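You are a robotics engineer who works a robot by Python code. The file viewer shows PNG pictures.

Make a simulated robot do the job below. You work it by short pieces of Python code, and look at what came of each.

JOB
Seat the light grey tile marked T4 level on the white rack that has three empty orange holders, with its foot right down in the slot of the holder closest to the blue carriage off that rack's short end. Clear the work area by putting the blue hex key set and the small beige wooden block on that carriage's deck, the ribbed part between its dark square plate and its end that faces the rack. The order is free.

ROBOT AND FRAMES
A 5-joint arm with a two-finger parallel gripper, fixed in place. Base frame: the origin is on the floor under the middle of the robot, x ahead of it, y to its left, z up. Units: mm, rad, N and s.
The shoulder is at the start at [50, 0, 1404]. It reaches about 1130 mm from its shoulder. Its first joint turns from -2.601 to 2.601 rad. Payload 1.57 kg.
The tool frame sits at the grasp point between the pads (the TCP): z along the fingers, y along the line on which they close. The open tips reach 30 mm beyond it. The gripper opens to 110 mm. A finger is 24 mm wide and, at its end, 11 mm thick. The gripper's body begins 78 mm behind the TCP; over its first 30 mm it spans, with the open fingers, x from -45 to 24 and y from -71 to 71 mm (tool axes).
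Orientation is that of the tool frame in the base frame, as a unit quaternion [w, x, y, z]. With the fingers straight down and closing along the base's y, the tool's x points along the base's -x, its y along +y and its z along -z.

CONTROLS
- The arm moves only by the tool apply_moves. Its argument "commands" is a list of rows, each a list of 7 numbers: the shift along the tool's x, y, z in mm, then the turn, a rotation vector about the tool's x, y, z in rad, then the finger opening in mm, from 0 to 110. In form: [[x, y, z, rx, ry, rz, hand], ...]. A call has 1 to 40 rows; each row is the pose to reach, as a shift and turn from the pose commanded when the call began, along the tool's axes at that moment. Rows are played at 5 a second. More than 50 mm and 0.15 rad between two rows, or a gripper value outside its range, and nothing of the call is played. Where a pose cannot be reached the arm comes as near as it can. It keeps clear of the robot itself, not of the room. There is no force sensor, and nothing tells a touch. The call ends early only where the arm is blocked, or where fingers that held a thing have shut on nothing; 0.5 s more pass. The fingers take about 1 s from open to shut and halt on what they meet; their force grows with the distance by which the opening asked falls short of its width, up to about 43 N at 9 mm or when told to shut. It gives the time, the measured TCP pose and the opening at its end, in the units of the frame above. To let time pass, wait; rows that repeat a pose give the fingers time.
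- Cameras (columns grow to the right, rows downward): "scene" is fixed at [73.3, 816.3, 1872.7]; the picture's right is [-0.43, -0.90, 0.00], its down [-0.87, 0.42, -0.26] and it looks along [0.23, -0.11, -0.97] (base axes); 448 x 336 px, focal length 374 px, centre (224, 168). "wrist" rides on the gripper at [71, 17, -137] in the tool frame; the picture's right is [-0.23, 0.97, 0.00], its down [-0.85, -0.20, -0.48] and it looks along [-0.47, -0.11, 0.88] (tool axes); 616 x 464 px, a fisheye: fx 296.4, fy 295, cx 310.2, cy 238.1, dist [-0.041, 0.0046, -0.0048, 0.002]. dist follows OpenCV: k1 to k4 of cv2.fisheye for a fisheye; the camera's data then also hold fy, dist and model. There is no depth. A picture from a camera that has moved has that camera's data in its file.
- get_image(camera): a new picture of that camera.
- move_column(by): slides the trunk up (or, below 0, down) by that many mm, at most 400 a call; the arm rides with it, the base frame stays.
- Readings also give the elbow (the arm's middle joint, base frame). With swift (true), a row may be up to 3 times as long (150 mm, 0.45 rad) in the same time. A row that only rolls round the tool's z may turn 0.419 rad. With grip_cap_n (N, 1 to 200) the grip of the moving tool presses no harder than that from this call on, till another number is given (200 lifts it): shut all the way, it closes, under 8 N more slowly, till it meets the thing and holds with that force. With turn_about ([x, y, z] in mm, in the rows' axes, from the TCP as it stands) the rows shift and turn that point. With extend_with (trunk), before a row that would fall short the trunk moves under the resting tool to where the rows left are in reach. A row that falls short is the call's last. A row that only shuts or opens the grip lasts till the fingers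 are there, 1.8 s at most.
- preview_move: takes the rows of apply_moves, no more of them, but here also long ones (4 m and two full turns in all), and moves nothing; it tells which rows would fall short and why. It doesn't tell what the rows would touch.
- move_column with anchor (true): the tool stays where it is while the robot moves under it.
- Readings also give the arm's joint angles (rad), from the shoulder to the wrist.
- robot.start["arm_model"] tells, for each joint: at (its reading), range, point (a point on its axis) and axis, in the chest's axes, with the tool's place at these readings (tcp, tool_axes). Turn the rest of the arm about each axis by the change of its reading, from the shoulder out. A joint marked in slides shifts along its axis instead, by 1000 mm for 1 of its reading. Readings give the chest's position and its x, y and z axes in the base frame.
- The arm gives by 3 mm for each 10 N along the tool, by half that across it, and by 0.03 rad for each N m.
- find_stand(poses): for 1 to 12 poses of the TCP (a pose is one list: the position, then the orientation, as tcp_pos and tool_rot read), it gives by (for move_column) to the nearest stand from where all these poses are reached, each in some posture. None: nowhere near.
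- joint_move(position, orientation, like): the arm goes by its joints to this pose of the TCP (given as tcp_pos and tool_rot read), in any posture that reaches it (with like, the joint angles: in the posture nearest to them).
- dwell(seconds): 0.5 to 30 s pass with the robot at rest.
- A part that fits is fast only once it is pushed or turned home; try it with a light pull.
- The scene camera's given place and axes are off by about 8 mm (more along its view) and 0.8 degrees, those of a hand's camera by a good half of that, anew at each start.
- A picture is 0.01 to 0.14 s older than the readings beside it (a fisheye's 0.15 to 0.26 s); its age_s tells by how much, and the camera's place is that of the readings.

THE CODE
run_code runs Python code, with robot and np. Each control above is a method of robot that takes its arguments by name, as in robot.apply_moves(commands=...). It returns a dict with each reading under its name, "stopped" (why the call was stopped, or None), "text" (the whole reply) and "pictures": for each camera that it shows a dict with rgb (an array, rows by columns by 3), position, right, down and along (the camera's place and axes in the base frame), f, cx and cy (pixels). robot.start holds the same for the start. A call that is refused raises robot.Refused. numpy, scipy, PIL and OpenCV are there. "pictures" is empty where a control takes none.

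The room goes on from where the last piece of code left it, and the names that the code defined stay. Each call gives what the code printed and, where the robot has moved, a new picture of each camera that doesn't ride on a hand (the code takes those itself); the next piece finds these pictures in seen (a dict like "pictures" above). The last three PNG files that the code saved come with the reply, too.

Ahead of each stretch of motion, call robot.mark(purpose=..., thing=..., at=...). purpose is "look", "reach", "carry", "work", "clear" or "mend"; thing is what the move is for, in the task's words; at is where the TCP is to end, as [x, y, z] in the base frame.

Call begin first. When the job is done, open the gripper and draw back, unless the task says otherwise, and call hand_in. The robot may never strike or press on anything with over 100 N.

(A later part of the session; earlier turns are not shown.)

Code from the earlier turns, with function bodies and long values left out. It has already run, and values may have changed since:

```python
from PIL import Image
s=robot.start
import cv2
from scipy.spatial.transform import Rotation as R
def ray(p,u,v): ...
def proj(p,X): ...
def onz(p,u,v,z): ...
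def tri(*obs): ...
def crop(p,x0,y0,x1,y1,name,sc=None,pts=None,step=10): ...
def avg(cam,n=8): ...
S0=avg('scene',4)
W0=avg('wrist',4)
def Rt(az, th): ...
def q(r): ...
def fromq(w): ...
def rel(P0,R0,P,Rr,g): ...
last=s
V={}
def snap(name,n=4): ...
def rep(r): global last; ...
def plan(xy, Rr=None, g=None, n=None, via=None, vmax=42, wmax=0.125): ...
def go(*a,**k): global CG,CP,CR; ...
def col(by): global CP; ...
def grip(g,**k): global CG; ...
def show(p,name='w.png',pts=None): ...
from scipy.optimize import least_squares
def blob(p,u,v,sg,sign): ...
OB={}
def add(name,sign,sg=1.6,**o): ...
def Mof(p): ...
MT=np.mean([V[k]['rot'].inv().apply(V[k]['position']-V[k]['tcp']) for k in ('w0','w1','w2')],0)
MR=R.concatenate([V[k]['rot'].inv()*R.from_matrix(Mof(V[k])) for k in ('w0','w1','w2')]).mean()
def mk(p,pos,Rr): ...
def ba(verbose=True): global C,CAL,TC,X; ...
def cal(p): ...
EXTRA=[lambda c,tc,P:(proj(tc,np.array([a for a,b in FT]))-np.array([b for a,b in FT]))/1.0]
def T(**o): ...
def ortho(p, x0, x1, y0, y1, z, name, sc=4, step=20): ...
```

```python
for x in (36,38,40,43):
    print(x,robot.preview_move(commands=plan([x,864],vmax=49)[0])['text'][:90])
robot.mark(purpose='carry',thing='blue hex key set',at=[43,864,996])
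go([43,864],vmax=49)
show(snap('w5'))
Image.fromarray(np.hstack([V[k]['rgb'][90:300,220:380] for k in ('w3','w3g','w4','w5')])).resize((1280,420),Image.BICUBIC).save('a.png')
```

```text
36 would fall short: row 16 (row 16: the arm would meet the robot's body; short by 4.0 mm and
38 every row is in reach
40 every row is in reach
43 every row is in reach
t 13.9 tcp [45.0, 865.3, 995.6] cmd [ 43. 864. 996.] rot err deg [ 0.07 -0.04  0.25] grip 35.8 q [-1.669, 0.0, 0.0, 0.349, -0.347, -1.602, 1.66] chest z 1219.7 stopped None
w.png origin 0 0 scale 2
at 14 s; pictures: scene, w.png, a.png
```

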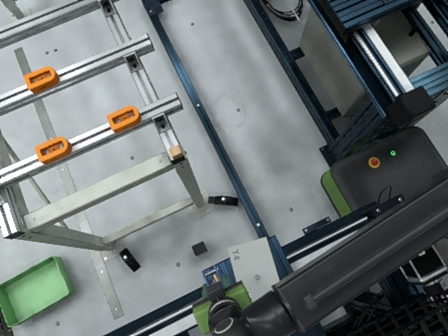

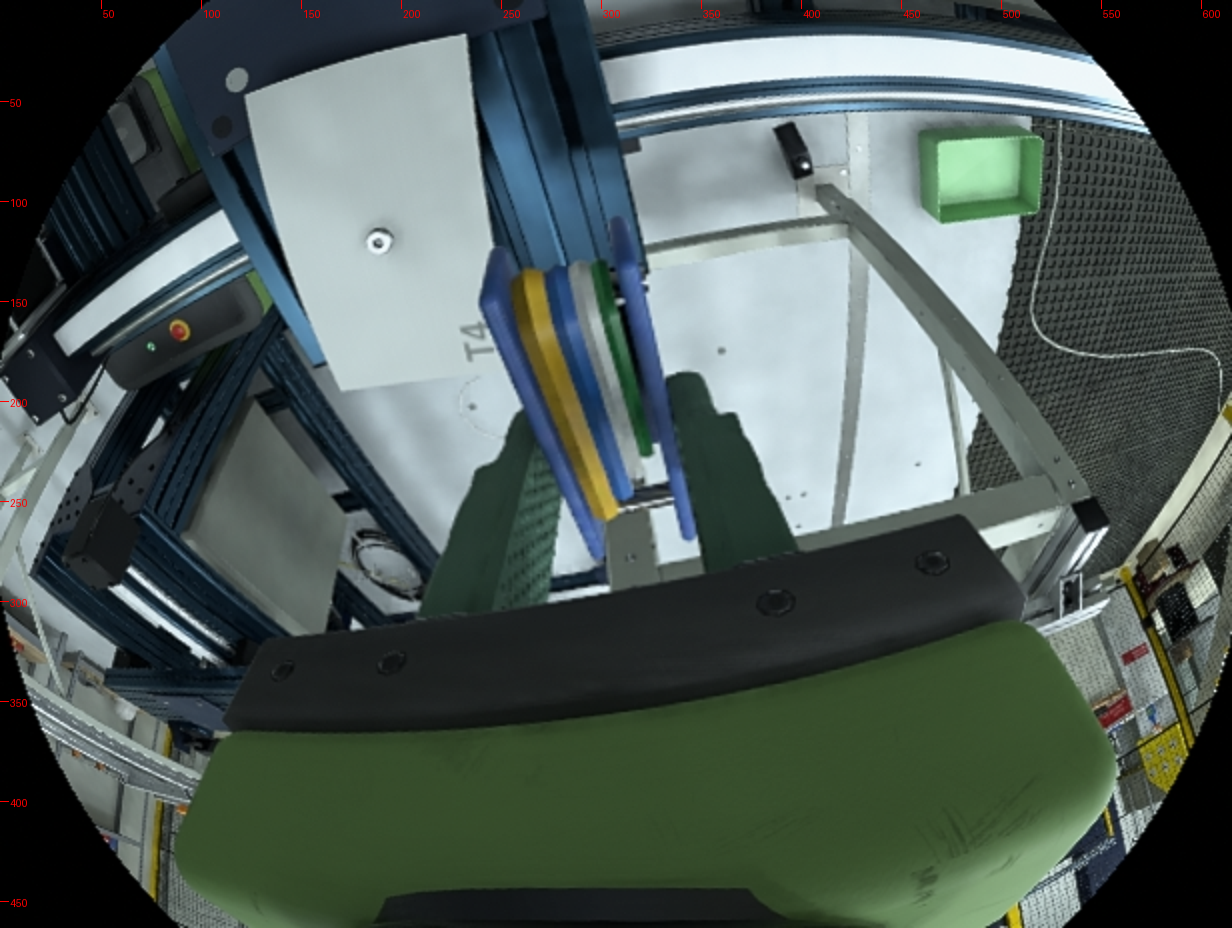

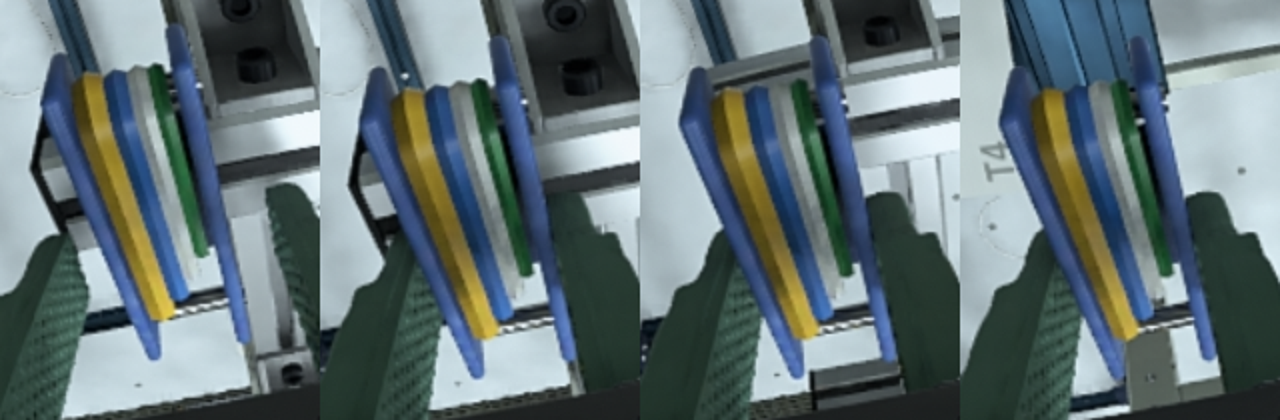

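```python
def shift(a,b,box):
    x0,y0,x1,y1=box;f=lambda p:p['rgb'][y0:y1,x0:x1].astype(np.float32).mean(2)
    return np.round(cv2.phaseCorrelate(f(a),f(b),cv2.createHanningWindow((x1-x0,y1-y0),cv2.CV_32F))[0],2)
r=robot.get_image(camera='wrist');print(r['text']);p1=r['pictures']['wrist']
print(shift(V['w5'],p1,(100,0,228,128)),p1['age_s'],p1['position'],V['w5']['position'])
rep(robot.dwell(seconds=0.5));p2=snap('w5b')
print(shift(V['w5'],p2,(100,0,228,128)),p2['age_s'],p2['position'])
crop(p2,60,0,340,220,'a.png');crop(V['w4'],290,40,540,200,'b.png');crop(V['w3g'],290,60,560,230,'c.png')
```

```text
taken
[-0.01  0.  ] 0.254 [ -69.8  881.4 1100.3] [ -69.8  881.4 1100.3]
t 14.4 tcp [44.8, 865.4, 995.6] cmd [ 43. 864. 996.] rot err deg [-0.04  0.08  0.23] grip 35.8 q [-1.669, 0.0, 0.0, 0.349, -0.346, -1.602, 1.66] chest z 1219.7 stopped None
[0.23 0.6 ] 0.233 [ -70.   881.5 1100.3]
a.png origin 60 0 scale 4
b.png origin 290 40 scale 4
c.png origin 290 60 scale 4
at 14 s; pictures: scene, a.png, b.png, c.png
```

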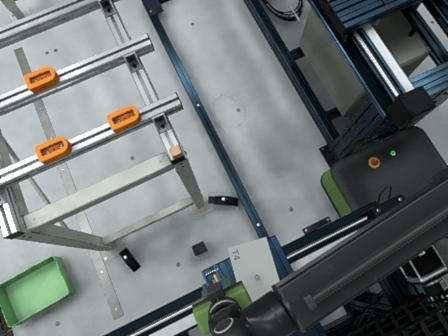

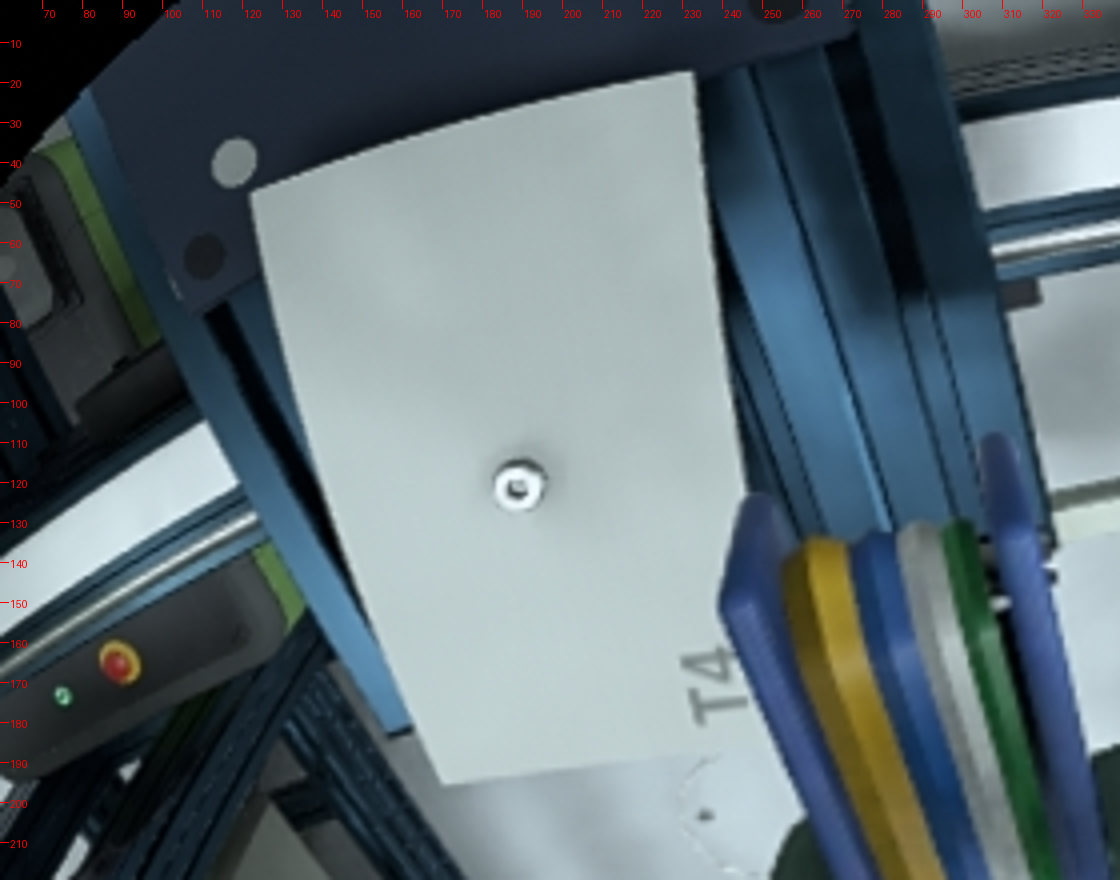

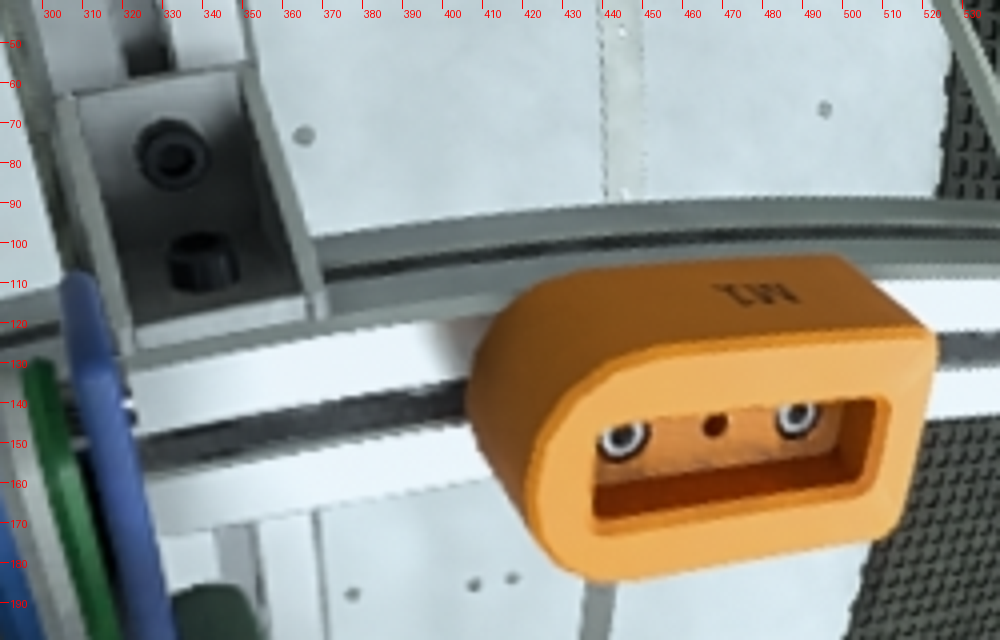

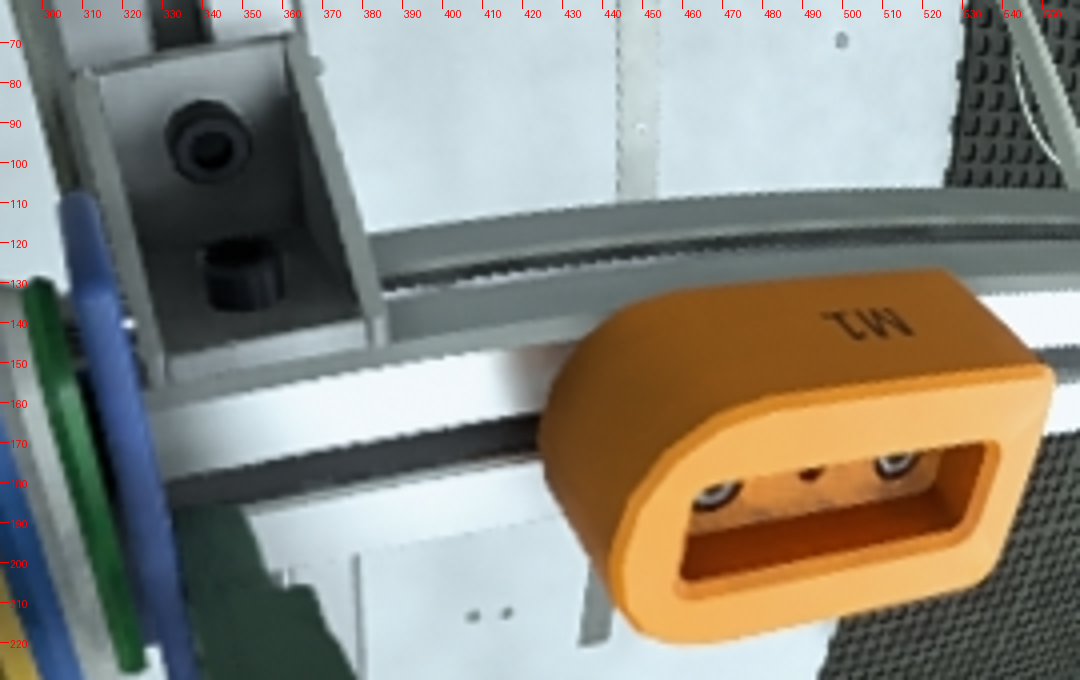

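```python
import inspect
SIG={'w1':[3,3,1]+[.007]*3,'w2':[.6,.6,8]+[.003]*3,'w3':[.6,.6,8]+[.003]*3,'w4':[.6,.6,8]+[.003]*3}
def ba(verbose=True):
    global C,X,CAL,TC
    ks=[k for k in V if k!='S' and any(k in o for o in OB.values())];ns=[n for n in OB if len(OB[n])>1]
    def cams(x):
        mt=MT+x[0:3];mr=R.from_rotvec(x[3:6])*MR
        c={'S':mk(S0,S0['position']+x[6:9],R.from_rotvec(x[9:12])*R.from_matrix(Mof(S0)))}
        for i,k in enumerate(ks):
            e=x[12+6*i:18+6*i];Rr=R.from_rotvec(e[3:])*V[k]['rot'];c[k]=mk(V[k],V[k]['tcp']+e[:3]+Rr.apply(mt),Rr*mr);c[k]['T']=(V[k]['tcp']+e[:3],Rr)
        return c,mk(W0,mt,mr)
    n0=12+6*len(ks)
    sig=np.array([3]*3+[.005]*3+[6,6,10]+[.009]*3+sum([SIG.get(k,[.6]*3+[.0018]*3) for k in ks],[]))
    idx={k:([i for i,n in enumerate(ns) if k in OB[n]],np.array([OB[n][k] for n in ns if k in OB[n]])) for k in ks+['S']}
    def f(x):
        c,tc=cams(x);P=x[n0:].reshape(-1,3);r=[x[:n0]/sig]
        for k,(ii,uv) in idx.items():
            if len(ii): r.append(((proj(c[k],P[ii])-uv)/.35).ravel())
        r.append([P[i,2]/1.5 for i,n in enumerate(ns) if n[0]=='f'])
        for e in EXTRA: r.append(np.ravel(e(c,tc,dict(zip(ns,P)))))
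        return np.concatenate(r)
    x0=np.r_[np.zeros(n0),np.ravel([tri(*[(V[k],*uv) for k,uv in OB[n].items()])[0] for n in ns])]
    sol=least_squares(f,x0,loss='soft_l1',f_scale=2,x_scale=np.r_[sig,np.ones(3*len(ns))],max_nfev=60);CAL=sol.x
    C,TC=cams(CAL);X=dict(zip(ns,CAL[n0:].reshape(-1,3)));sd=np.sqrt(np.diag(np.linalg.pinv(sol.jac.T@sol.jac)))
    print('mount',CAL[:3],np.degrees(CAL[3:6]),'sd',sd[:3],np.degrees(sd[3:6]));print('scene',CAL[6:9],np.degrees(CAL[9:12]))
    for i,k in enumerate(ks): print(k,CAL[12+6*i:15+6*i].round(1),np.degrees(CAL[15+6*i:18+6*i]).round(2))
    if verbose:
      for i,n in enumerate(ns): print(n,X[n].round(1),sd[n0+3*i:n0+3*i+3].round(1),{k:round(float(np.linalg.norm(proj(C[k],X[n])-uv)),1) for k,uv in OB[n].items()})
add('fA',1,w5b=(235.8,203),w4=(211.5,111));add('fC',1,w5b=(360.7,175.3),w4=(365.5,73));add('fH',1,w5b=(458.7,232));add('led',-1,2.2,w5b=(75,173))
add('fJ',1,w2=(495.7,87.2),w4=(495.7,66.5),w3g=(499.8,69.3))
add('fK',1,w2=(412.5,206.8),w4=(408,185.5),w3g=(407.7,213.2));add('fL',1,w2=(421.5,205.2),w4=(417.5,183.7),w3g=(416.2,212.3))
del OB['fK']['w3g'],OB['fL']['w3g']
add('fM',1,w4=(406.3,209),w3g=(407.7,213.2));add('fN',1,w4=(414.7,208),w3g=(416.2,212.3))
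OB['fA']['w3g']=blob(V['w3g'],210.7,115.7,1.6,1);print(OB['fA']['w3g'])
add('br',0,w4=(332.8,78.3),w3g=(342.3,96.3));add('hc',1,w4=(468.2,145.5));add('hs1',0,w4=(488.8,143.3),w3g=(513.7,172.7));add('hs2',0,w4=(445.2,148.3),w3g=(468,180.3))
add('t2',0,S=(265.8,236),w5b=(170,195.3));add('t3',0,S=(287.5,308),w5b=(122,47.3));add('t4',0,S=(246.5,320),w5b=(232.8,17));add('t1',0,S=(227,247),w0=(457.5,6.3))
add('p1',0,S=(291.8,309.2),w5b=(118,40));add('p2',0,S=(294.9,298.7),w5b=(110.5,63.3));add('d2',0,S=(274.5,234.5),w5b=(156.5,183.5))
ba()
ortho(C['w5b'],-120,150,640,920,X['d2'][2],'a.png')
```

```text
(np.float64(209.6202111155884), np.float64(115.04994291727442))
mount [-2.197  1.053  1.839] [-0.464 -0.339  0.087] sd [0.557 0.53  0.861] [0.148 0.148 0.117]
scene [-5.328  5.686 -2.565] [ 0.69  -0.61  -0.189]
w0 [0.6 0.5 0. ] [ 0.07 -0.04 -0.01]
w1 [-3.8 -5.   0.1] [-0.21  0.45 -0.38]
w2 [ 0.6 -0.1 -0.2] [-0.06 -0.05  0.01]
w3g [-1.1 -0.   0. ] [-0.03  0.04  0.02]
w4 [ 0.1 -0.3  1.4] [-0.09  0.02  0.03]
w5b [-0.1  0.   0. ] [ 0.04 -0.05  0.  ]
fA [802.6 417.2  -0.3] [3.4 3.  1.5] {'S': 0.1, 'w0': 0.2, 'w1': 0.2, 'w2': 0.0, 'w5b': 0.1, 'w4': 0.2, 'w3g': 0.1}
fB [202.6 418.   -0.3] [3.2 3.  1.5] {'S': 0.3, 'w0': 0.1, 'w1': 0.2, 'w2': 0.2}
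fC [ 802.6 1036.6   -0.1] [3.2 3.  1.4] {'S': 0.1, 'w0': 0.1, 'w2': 0.3, 'w5b': 0.2, 'w4': 0.1}
fD [ 202.6 1037.8   -0.1] [2.9 3.3 1.5] {'S': 0.1, 'w0': 0.1}
fE [ 202.8 1656.5    0.1] [3.2 4.6 1.5] {'S': 0.2, 'w0': 0.2}
fH [1401.3 1654.9   -0.1] [5.6 5.3 1.5] {'w1': 0.1, 'w2': 0.2, 'w5b': 0.2}
fI [1401.6  417.1   -0. ] [5.3 3.7 1.5] {'S': 0.2, 'w1': 0.1, 'w2': 0.2}
bA [906.3 605.3  41.9] [ 5.3  2.9 10. ] {'S': 0.1, 'w0': 0.2, 'w1': 0.1}
bB [203.1 606.8  44.2] [ 2.9  2.9 10.9] {'S': 0.0, 'w0': 0.0}
bC [388.2 705.4  59.7] [2.8 2.6 6.3] {'S': 0.1, 'w0': 0.1, 'w1': 0.0, 'w2': 0.2}
led [207.4 -50.1 268.8] [2.9 3.5 4.1] {'S': 0.3, 'w0': 0.2, 'w1': 0.2, 'w2': 0.0, 'w5b': 0.1}
hs1 [544.7 924.1 942.9] [1.1 0.9 1.4] {'S': 0.5, 'w1': 0.2, 'w2': 0.0, 'w4': 0.1, 'w3g': 0.1}
hs2 [544.3 886.  943.2] [1.1 0.8 1.4] {'S': 0.3, 'w1': 0.2, 'w2': 0.2, 'w4': 0.1, 'w3g': 0.1}
hc [544.8 905.2 943.1] [1.2 0.9 1.7] {'S': 0.4, 'w1': 0.1, 'w2': 0.0, 'w4': 0.1}
br [500.4 821.7 894.6] [1.  0.5 2. ] {'S': 0.3, 'w1': 0.2, 'w2': 0.2, 'w0': 0.2, 'w4': 0.2, 'w3g': 0.2}
sb [426.5 871.1 844.3] [0.9 0.9 3.1] {'S': 0.2, 'w1': 0.2, 'w2': 0.1}
h2c [ 544.9 1106.8  942.8] [1.5 2.7 2.4] {'w1': 0.0, 'w2': 0.0}
m1 [ 34.4 280.9 772.8] [1.9 2.3 4.6] {'S': 0.1, 'w0': 0.1}
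m2 [ 33.8 355.1 769.8] [1.8 1.9 4.3] {'S': 0.2, 'w0': 0.1}
m3 [-24.7 280.5 770.9] [2.1 2.2 4.3] {'S': 0.1, 'w0': 0.0}
fJ [ 802.2 1655.6    0. ] [3.6 4.9 1.5] {'w2': 0.1, 'w4': 0.0, 'w3g': 0.1}
fK [1424.6 1199.2    0. ] [5.4 4.1 1.5] {'w2': 0.3, 'w4': 0.3}
fL [1425.4 1250.6   -0. ] [5.4 4.2 1.5] {'w2': 0.1, 'w4': 0.1}
fM [1591.5 1190.5   -0. ] [6.4 4.4 1.5] {'w4': 0.0, 'w3g': 0.0}
fN [1598.  1240.1    0. ] [6.5 4.5 1.5] {'w4': 0.1, 'w3g': 0.1}
t2 [106.7 693.8 828.9] [1.3 1.2 1.9] {'S': 0.0, 'w5b': 0.0}
t3 [-82.  728.5 828.6] [1.  1.8 3.2] {'S': 0.3, 'w5b': 0.2}
t4 [-61.8 838.4 832.5] [1.  1.2 5.9] {'S': 0.3, 'w5b': 0.1}
t1 [125.3 802.2 831.8] [1.1 1.4 2.8] {'S': 0.4, 'w0': 0.2}
p1 [-93.  717.9 811.6] [1.1 1.8 3.2] {'S': 0.1, 'w5b': 0.0}
p2 [-73.4 697.9 811. ] [1.1 1.8 2.9] {'S': 0.1, 'w5b': 0.0}
d2 [100.3 665.8 800.3] [1.3 1.4 2.1] {'S': 0.3, 'w5b': 0.1}
at 14 s; pictures: a.png
```

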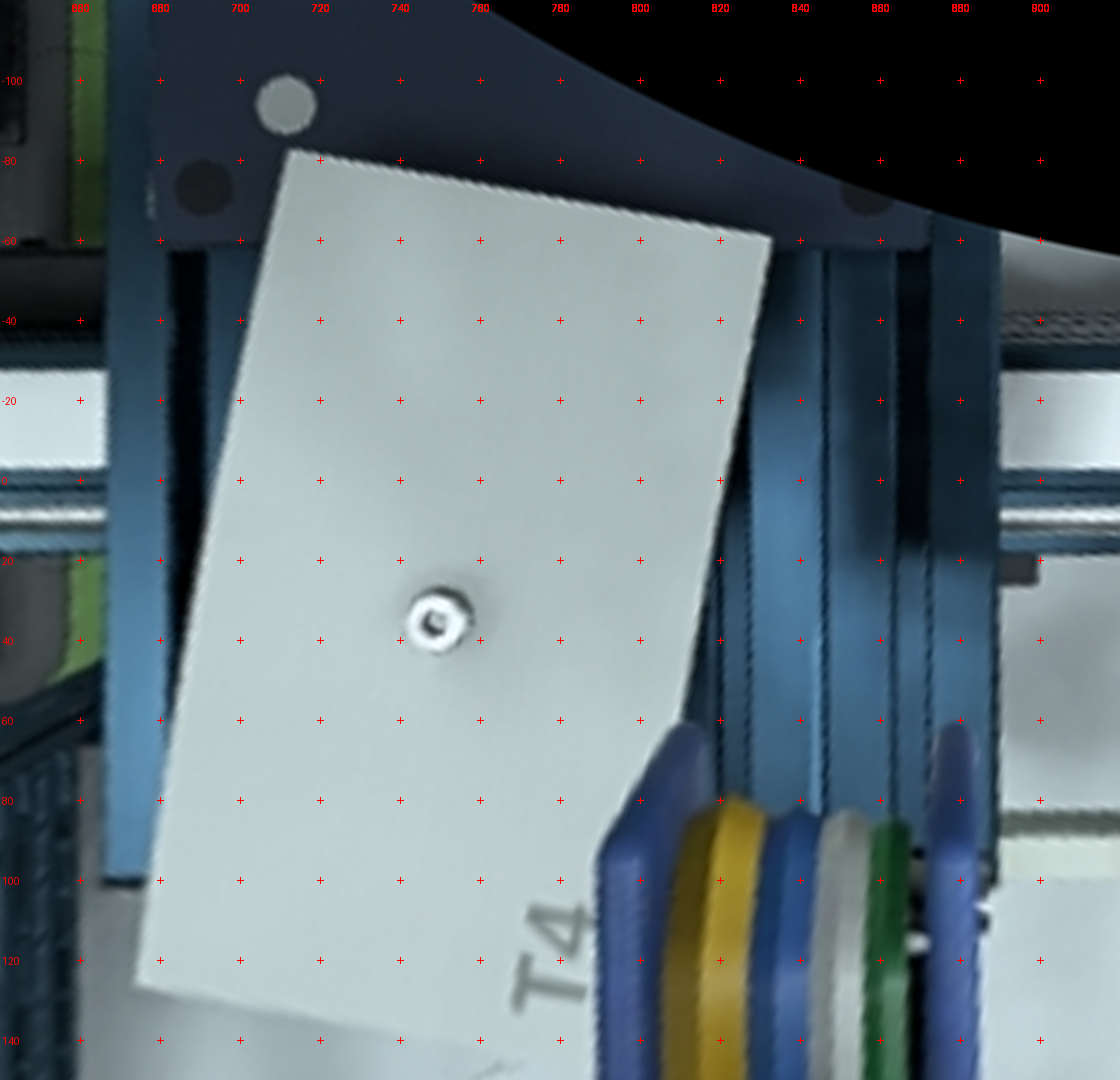

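```python
def look(name):
    rep(robot.dwell(seconds=0.5));return snap(name,3)
print('rail end',T(w1=(287.5,131.7),w2=(279,193.5)),T(w1=(281,106),w2=(266.5,156)))
print('hex far tips',T(S=(163.3,81),w1=(308.7,156.5),w2=(310.8,235),w3g=(299.5,278.5)))
robot.mark(purpose='carry',thing='blue hex key set',at=[43,864,839])
col(-120)
show(look('w6'))
crop(V['w6'],20,0,360,280,'a.png')
```

```text
rail end (array([564. , 748.7, 923.6]), [0.2, 0.2]) (array([526.7, 749.3, 921.6]), [0.5, 0.5])
hex far tips (array([592.7, 768.9, 953.6]), [0.5, 0.3, 0.2, 0.7])
t 16.3 tcp [45.5, 864.2, 876.1] cmd [ 43. 864. 876.] rot err deg [-0.04 -0.04  0.23] grip 35.8 q [-1.67, 0.0, 0.0, 0.349, -0.349, -1.604, 1.662] chest z 1098.4 stopped None
t 16.8 tcp [45.5, 864.4, 876.1] cmd [ 43. 864. 876.] rot err deg [ 0.09 -0.04  0.13] grip 35.8 q [-1.67, 0.0, 0.0, 0.349, -0.347, -1.602, 1.66] chest z 1098.6 stopped None
w.png origin 0 0 scale 2
a.png origin 20 0 scale 3
at 17 s; pictures: scene, w.png, a.png
```

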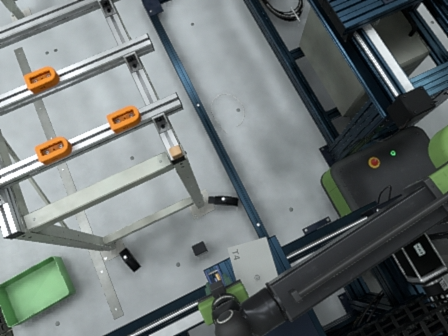

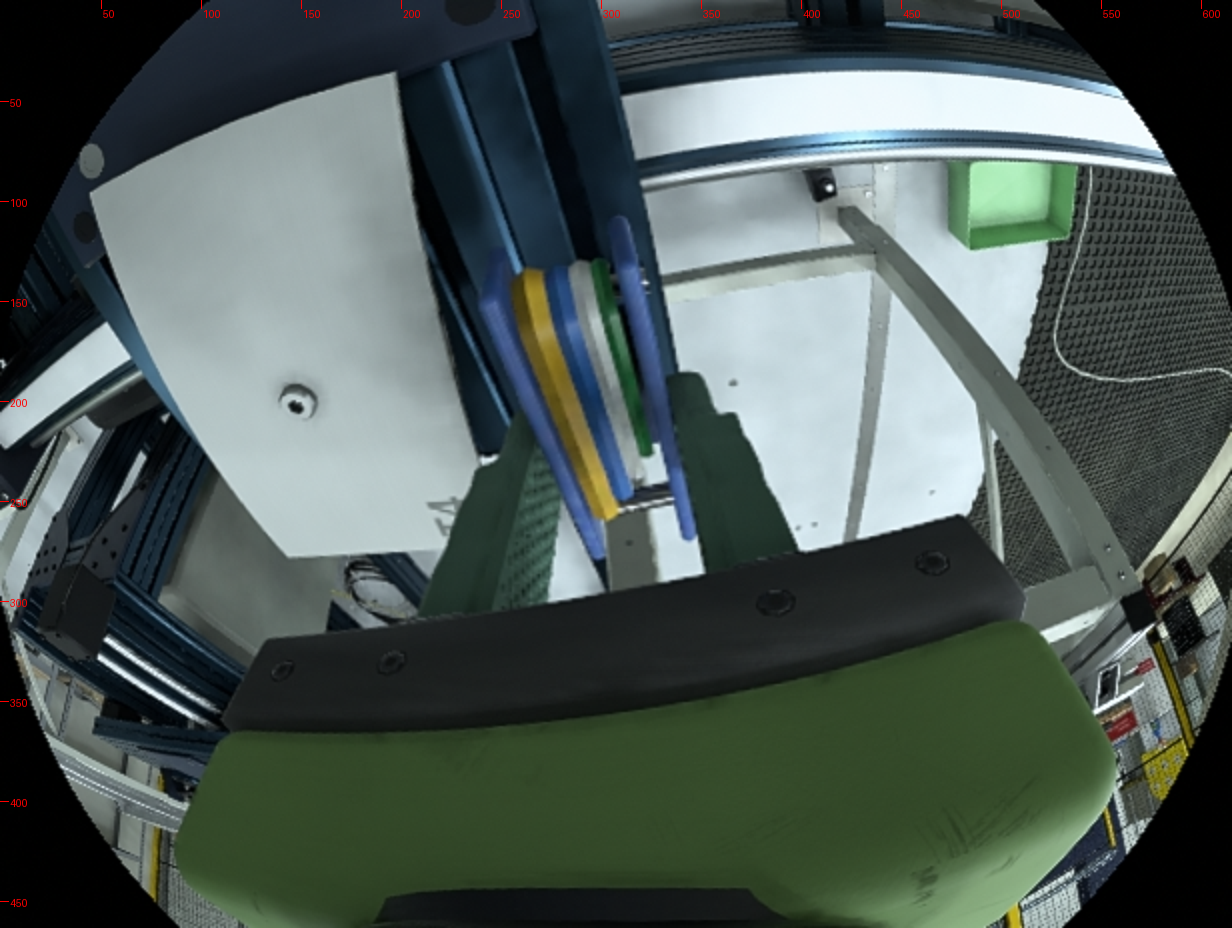

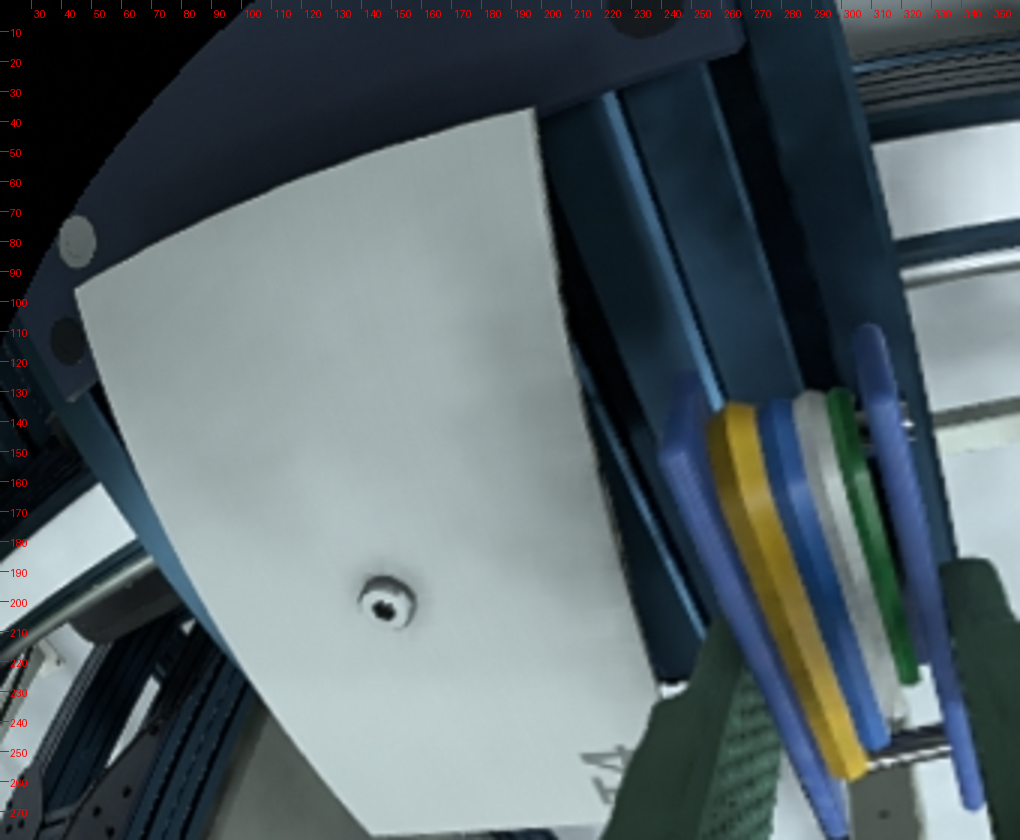

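```python
add('fC',1,w6=(366.5,191.3));add('fH',1,w6=(465.7,246))
add('t2',0,w6=(143.5,278.3));add('t3',0,w6=(44.3,95.7));add('t4',0,w6=(196.5,35.5));add('p1',0,w6=(45.3,79.8));add('p2',0,w6=(42,113))
add('ts',0,w5b=(188.9,121.3),w6=(147.3,202.7));add('bD',-1,S=(125,257),w5b=(403,82.5),w6=(414.3,93.5),w0=(469.5,90.5))
add('lg',1,w5b=(315,278.5),w6=(314.3,271))
ba(False)
for n in ('t1','t2','t3','t4','ts','p1','p2','d2','hc','bD','lg'): print(n,X[n].round(1),{k:round(float(np.linalg.norm(proj(C[k],X[n])-uv)),1) for k,uv in OB[n].items()})
ims=[ortho(C[k],-90,120,780,910,800,'a.png') for k in ('S','w5b','w6')];Image.fromarray(np.hstack(ims)).save('a.png')
ims=[ortho(C[k],-90,120,640,720,800,'b.png') for k in ('S','w5b','w6')];Image.fromarray(np.hstack(ims)).save('b.png')
```

```text
mount [ -17.458 -173.333    7.907] [-21.864   3.886 -11.566] sd [10.656 57.266  6.336] [6.031 2.489 3.868]
scene [ 105.087 -372.126  -92.776] [15.302  3.746  8.059]
w0 [ 26.8  -0.8 -20.9] [-10.47  -4.82  -0.74]
w1 [ 23.9 -96.9  -8.8] [-2.16  0.99 -6.78]
w2 [ 14.8 -10.7 -64.9] [-4.24 -0.08 -8.46]
w3g [ -1.  -12.9 -15.1] [-5.13 -0.39 -9.85]
w4 [ 13.8  -5.3 -59.6] [ -3.27   0.38 -10.85]
w5b [ 16.5 -74.9  33.2] [0.3  2.6  8.99]
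w6 [-23.9 -85.6  52.9] [17.02  2.17 17.97]
t1 [ 85.8 689.  850.9] {'S': 25.8, 'w0': 16.4}
t2 [158.5 612.4 826.2] {'S': 17.5, 'w5b': 8.7, 'w6': 25.5}
t3 [ -3.7 569.5 912.8] {'S': 7.4, 'w5b': 3.4, 'w6': 17.2}
t4 [-23.6 616.2 853.1] {'S': 25.3, 'w5b': 40.9, 'w6': 0.4}
ts [ 34.2 598.7 894.7] {'w5b': 41.5, 'w6': 0.3}
p1 [ -8.  565.9 918.2] {'S': 8.2, 'w5b': 2.9, 'w6': 0.4}
p2 [  6.6 558.5 879.3] {'S': 9.7, 'w5b': 10.5, 'w6': 0.8}
d2 [156.7 588.3 816. ] {'S': 16.7, 'w5b': 0.7}
hc [541.5 818.  883.6] {'S': 3.2, 'w1': 8.2, 'w2': 12.0, 'w4': 11.4}
bD [  30.2 1505.3    3. ] {'S': 45.0, 'w5b': 10.0, 'w6': 91.4, 'w0': 23.9}
lg [-3378.1  2907.6  2646.8] {'w5b': 739.6, 'w6': 521.9}
at 17 s; pictures: a.png, b.png
```

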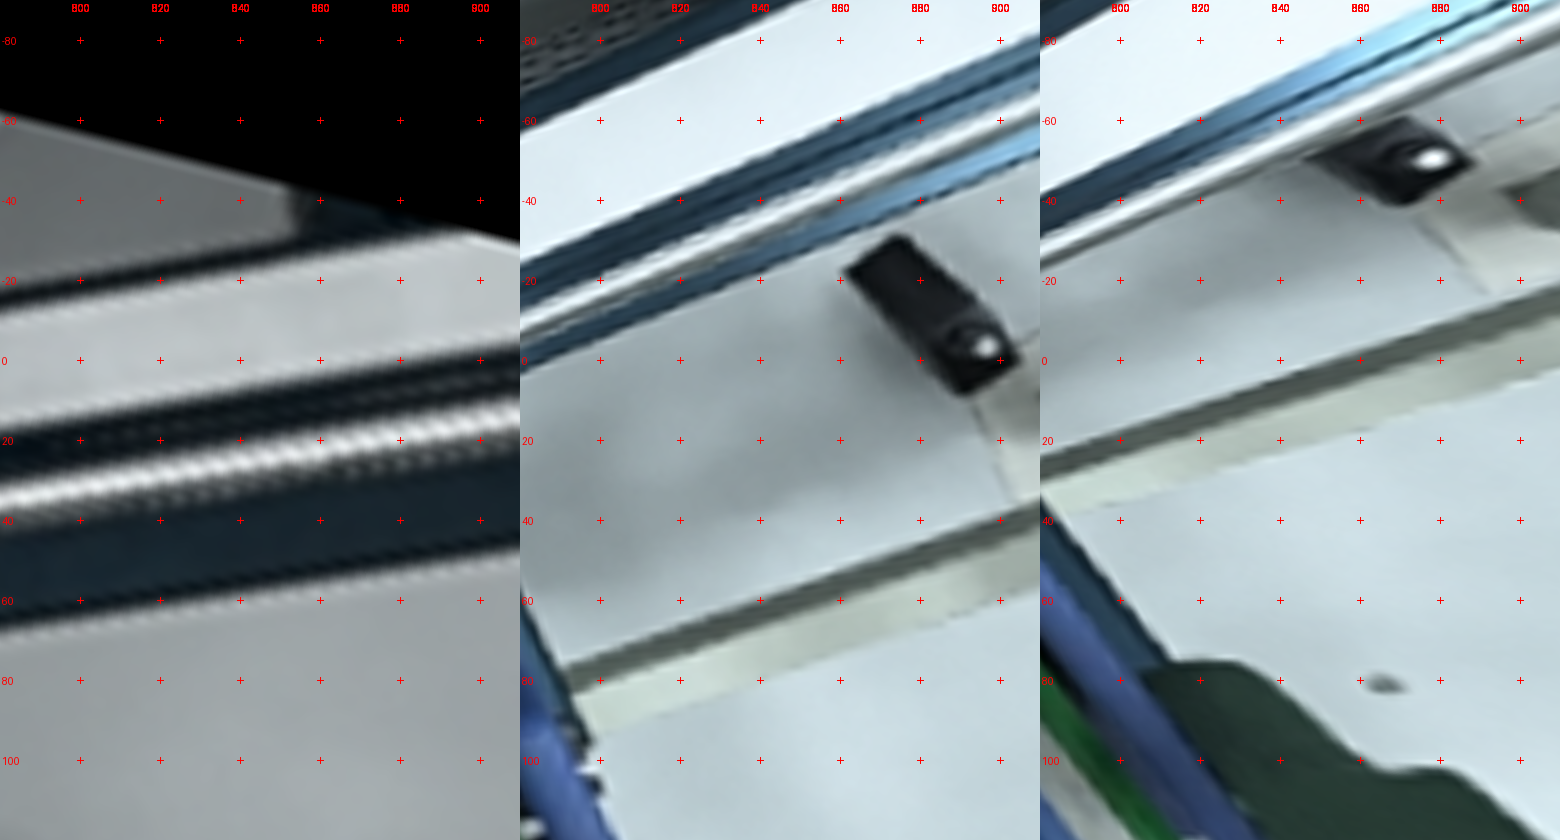

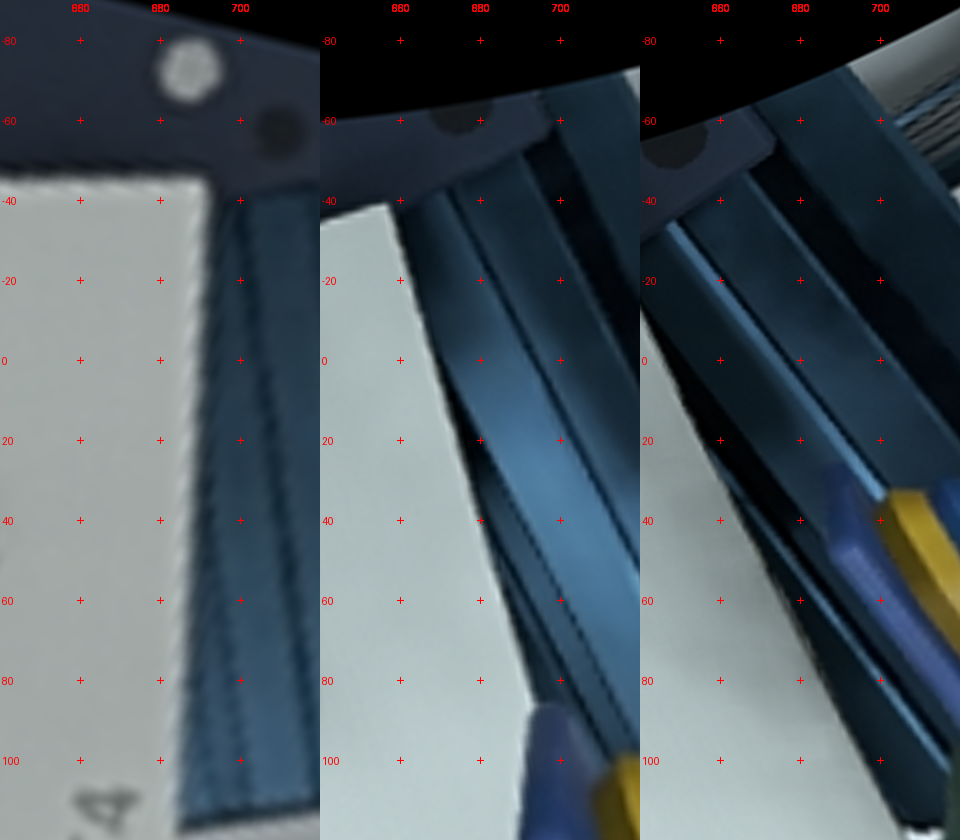

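```python
del OB['lg']
ba(False)
def pr(*ns):
    for n in ns: print(n,X[n].round(1),{k:round(float(np.linalg.norm(proj(C[k],X[n])-uv)),1) for k,uv in OB[n].items()})
pr('t1','t2','t3','t4','ts','p1','p2','d2','hc','bD')
ims=[ortho(C[k],-90,120,780,910,800,'a.png') for k in ('S','w5b','w6')];Image.fromarray(np.hstack(ims)).save('a.png')
ims=[ortho(C[k],-90,120,640,720,800,'b.png') for k in ('S','w5b','w6')];Image.fromarray(np.hstack(ims)).save('b.png')
```

```text
mount [-2.181  1.251  1.929] [-0.401 -0.354  0.096] sd [0.523 0.508 0.85 ] [0.138 0.13  0.108]
scene [-5.589  7.353 -2.956] [ 0.598 -0.632 -0.201]
w0 [ 0.6  0.6 -0. ] [ 0.06 -0.05 -0.  ]
w1 [-3.9 -4.7  0.2] [-0.23  0.43 -0.38]
w2 [ 0.6 -0.1 -0.2] [-0.08 -0.07  0.01]
w3g [-1.1 -0.1  0. ] [-0.04  0.03  0.02]
w4 [ 0.1 -0.3  1.3] [-0.1   0.    0.03]
w5b [ 0.2 -0.1  0.5] [ 0.05 -0.05 -0.  ]
w6 [-0.3  0.1 -0.4] [0.02 0.02 0.  ]
t1 [125.4 802.1 830.8] {'S': 0.4, 'w0': 0.3}
t2 [106.2 694.8 831.7] {'S': 0.3, 'w5b': 0.4, 'w6': 0.2}
t3 [-81.4 729.3 830.9] {'S': 0.5, 'w5b': 0.2, 'w6': 0.1}
t4 [-61.3 838.3 832.7] {'S': 0.3, 'w5b': 0.0, 'w6': 0.1}
ts [ 21.4 766.8 841.5] {'w5b': 0.2, 'w6': 0.1}
p1 [-92.9 717.6 811.4] {'S': 0.2, 'w5b': 0.2, 'w6': 0.1}
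p2 [-73.1 697.7 811.3] {'S': 0.1, 'w5b': 0.1, 'w6': 0.0}
d2 [100.4 665.9 801.4] {'S': 0.3, 'w5b': 0.1}
hc [545.  905.2 942.8] {'S': 0.5, 'w1': 0.1, 'w2': 0.0, 'w4': 0.1}
bD [ 338.4 1240.2   66.7] {'S': 0.0, 'w5b': 0.2, 'w6': 0.1, 'w0': 0.4}
at 17 s; pictures: a.png, b.png
```

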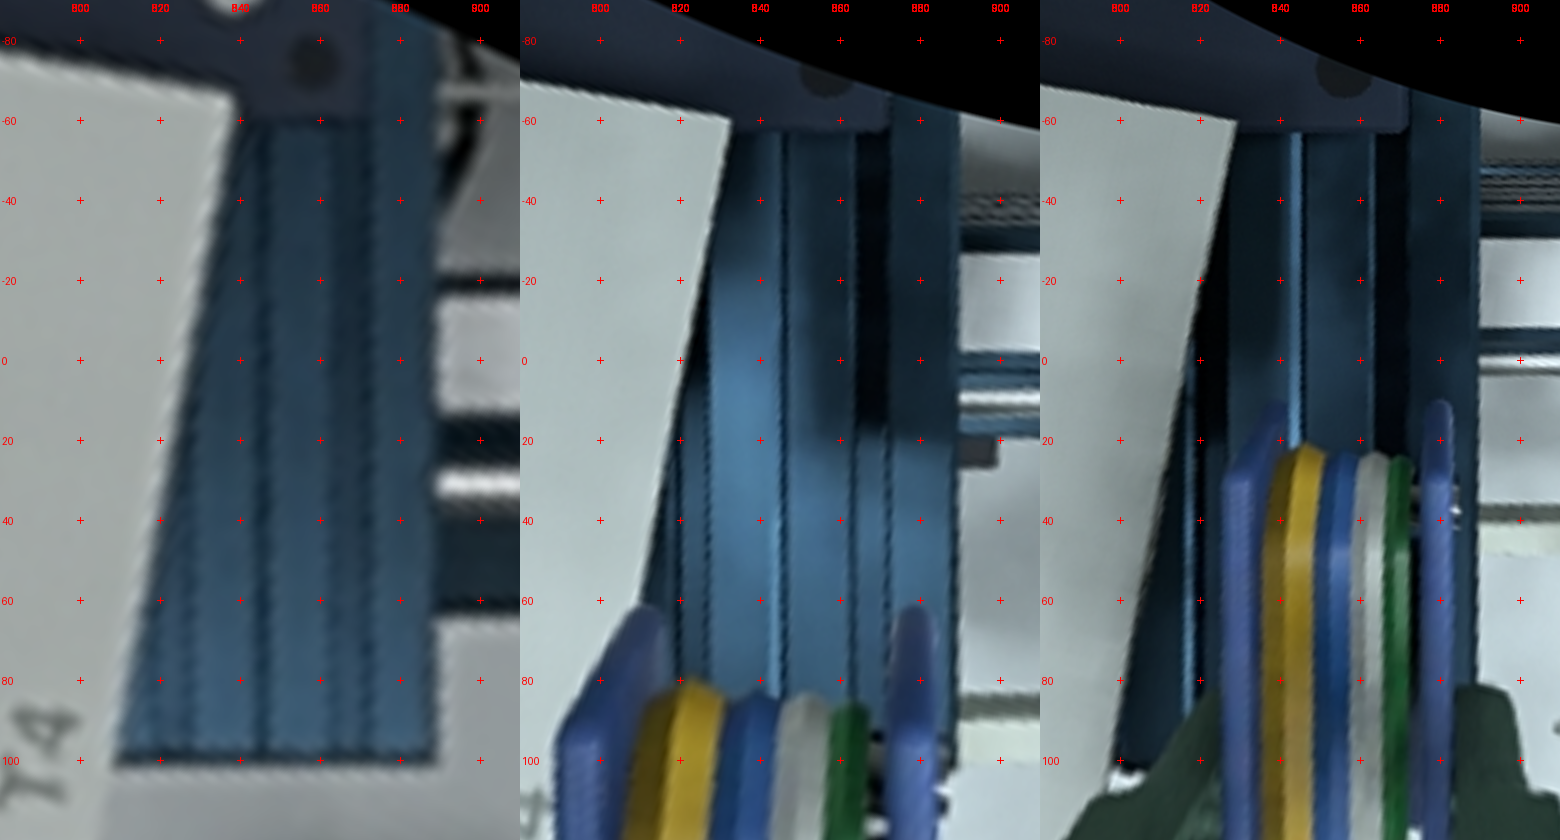

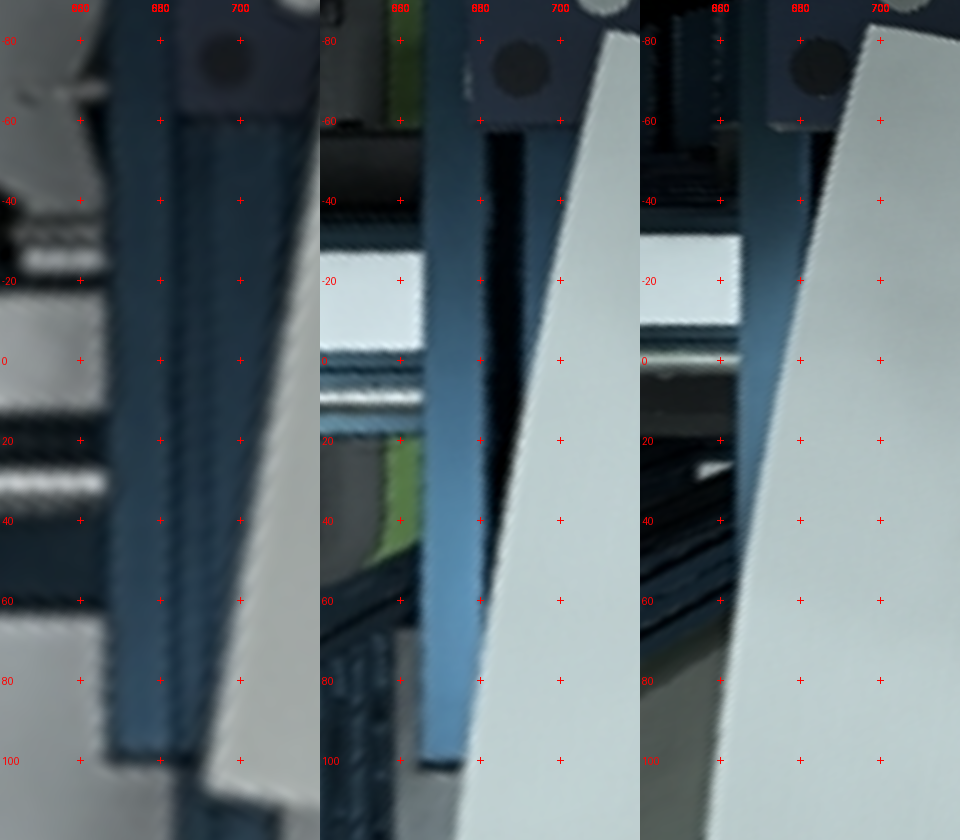

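```python
robot.mark(purpose='carry',thing='blue hex key set',at=[41,866,839])
go([40,866],n=1)
col(-37.5)
show(look('w7'))
```

```text
t 17.4 tcp [42.2, 865.3, 875.6] cmd [ 40. 866. 876.] rot err deg [ 0.09 -0.04  0.13] grip 35.8 q [-1.674, 0.0, 0.0, 0.351, -0.347, -1.604, 1.663] chest z 1098.4 stopped None
t 18.3 tcp [42.3, 866.2, 837.4] cmd [ 40.  866.  838.5] rot err deg [ 0.09 -0.04  0.13] grip 35.8 q [-1.674, 0.0, 0.0, 0.351, -0.347, -1.604, 1.663] chest z 1061.9 stopped None
t 18.8 tcp [42.4, 866.2, 837.8] cmd [ 40.  866.  838.5] rot err deg [ 0.09 -0.04  0.13] grip 35.8 q [-1.674, 0.0, 0.0, 0.351, -0.347, -1.604, 1.663] chest z 1062.3 stopped None
w.png origin 0 0 scale 2
at 19 s; pictures: scene, w.png
```

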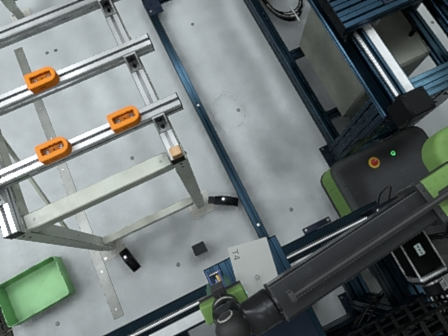

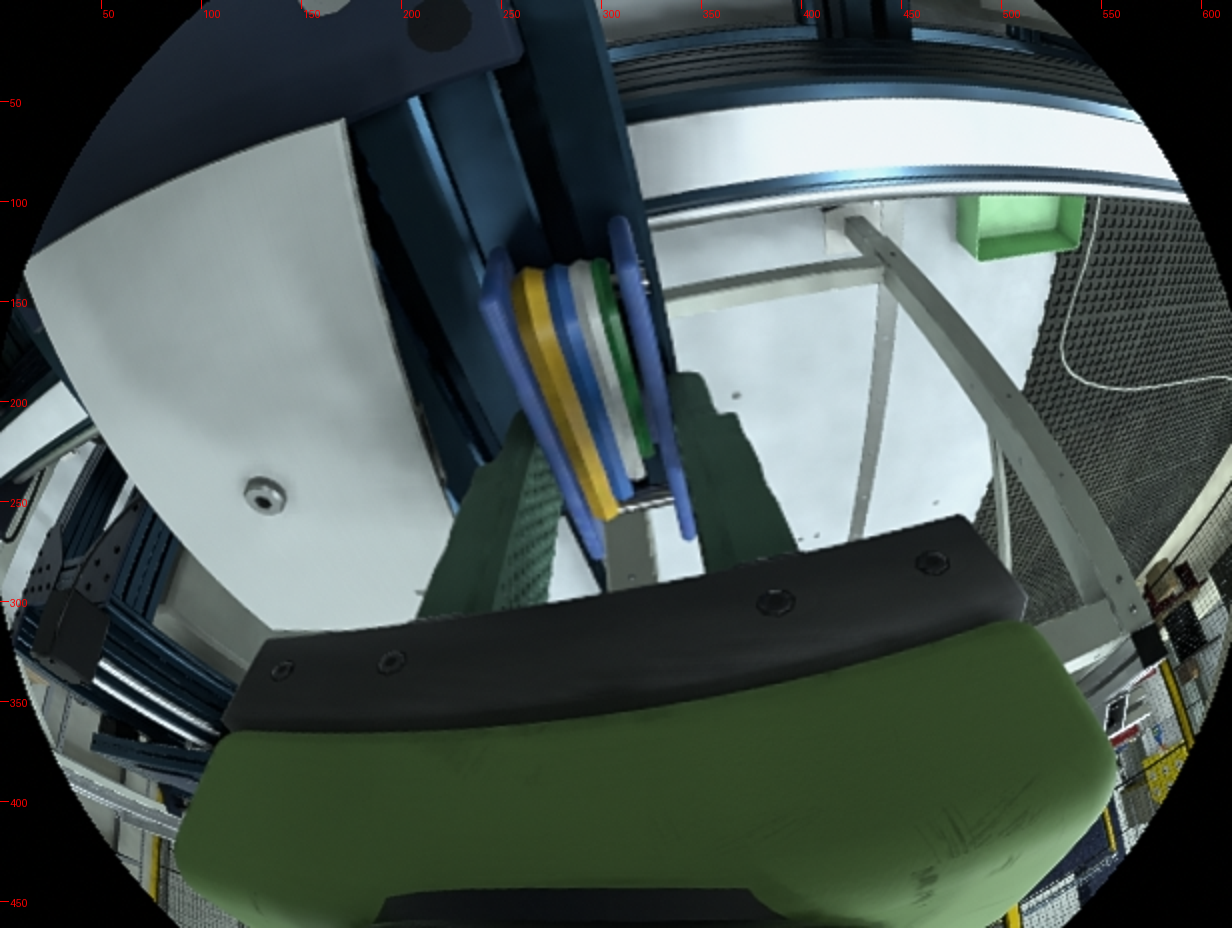

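```python
robot.mark(purpose='clear',thing='blue hex key set',at=[40,866,898])
grip(47)
col(60)
show(look('w8'))
am=s['arm_model']
def fk(qq,cz):
    P=np.array(am['tcp'],float);Rr=R.from_matrix(np.array(am['tool_axes']).T)
    for i in reversed(range(7)):
        a=np.array(am['axis'][i],float);d=qq[i]-am['at'][i]
        if not a.any(): continue
        if am['slides'][i]: P=P+a*d*1000
        else: r=R.from_rotvec(a*d);o=np.array(am['point'][i]);P=o+r.apply(P-o);Rr=r*Rr
    return P+[0,0,cz],Rr
def Rp(az,pitch=0,roll=0):
    a=np.radians(az);z=np.array([np.cos(a),np.sin(a),0]);y=np.array([0,0,-1.]);return R.from_matrix(np.c_[np.cross(y,z),y,z])*R.from_rotvec(np.radians([pitch,0,roll]))
def ik(P,Rr,q0):
    def f(x):
        p,r=fk([x[0],0,0,*x[1:5]],x[5]);return np.r_[p-P,300*(r*Rr.inv()).as_rotvec()]
    x=least_squares(f,np.r_[q0,P[2]]).x;return [x[0],0,0,*x[1:5]],x[5]
tc=np.mean([X[n] for n in ('t1','t2','t3','t4')],0);ax=(X['t3']+X['t4']-X['t1']-X['t2'])/2;print(tc,np.linalg.norm(ax),np.degrees(np.arctan2(ax[1],ax[0])))
u=ax/np.linalg.norm(ax)
for d in (90,140,160): print(tc-d*u,np.round(ik(tc-d*u,Rp(169.4),[-1.1,.25,1.57,1.8,0])[0],3),np.round(ik(tc-d*u,Rp(169.4),[-1.1,.25,-1.57,1.8,0])[0],3))
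print(fk(last['joint angles'],last['chest position'][2])[0])
crop(V['w7'],150,40,250,140,'a.png')
```

```text
t 19.4 tcp [42.6, 866.6, 839.0] cmd [ 40.  866.  838.5] rot err deg [-0.04  0.08  0.23] grip 46.5 q [-1.672, 0.0, 0.0, 0.351, -0.346, -1.604, 1.663] chest z 1062.3 stopped None
t 20.6 tcp [41.0, 866.4, 897.3] cmd [ 40.  866.  898.5] rot err deg [-0.04  0.08  0.23] grip 46.5 q [-1.674, 0.0, 0.0, 0.351, -0.347, -1.604, 1.663] chest z 1122.3 stopped None
t 21.1 tcp [41.1, 866.5, 896.8] cmd [ 40.  866.  898.5] rot err deg [-0.04  0.08  0.23] grip 46.5 q [-1.674, 0.0, 0.0, 0.351, -0.347, -1.604, 1.663] chest z 1121.8 stopped None
w.png origin 0 0 scale 2
[ 22.219 766.141 831.512] 190.4144146468169 169.3080643446194
[110.656 749.443 831.251] [-1.176  0.     0.     0.245 -1.571  1.781  0.   ] [-1.176  0.     0.     0.245 -1.571  1.781  0.   ]
[159.788 740.167 831.106] [-1.113  0.     0.     0.257 -1.571  1.844  0.   ] [-1.113  0.     0.     0.257 -1.571  1.844  0.   ]
[179.44  736.456 831.048] [-1.088  0.     0.     0.262 -1.571  1.869  0.   ] [-1.088  0.     0.     0.262 -1.571  1.869  0.   ]
[ 41.795 866.748 898.313]
a.png origin 150 40 scale 10
at 21 s; pictures: scene, w.png, a.png
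```

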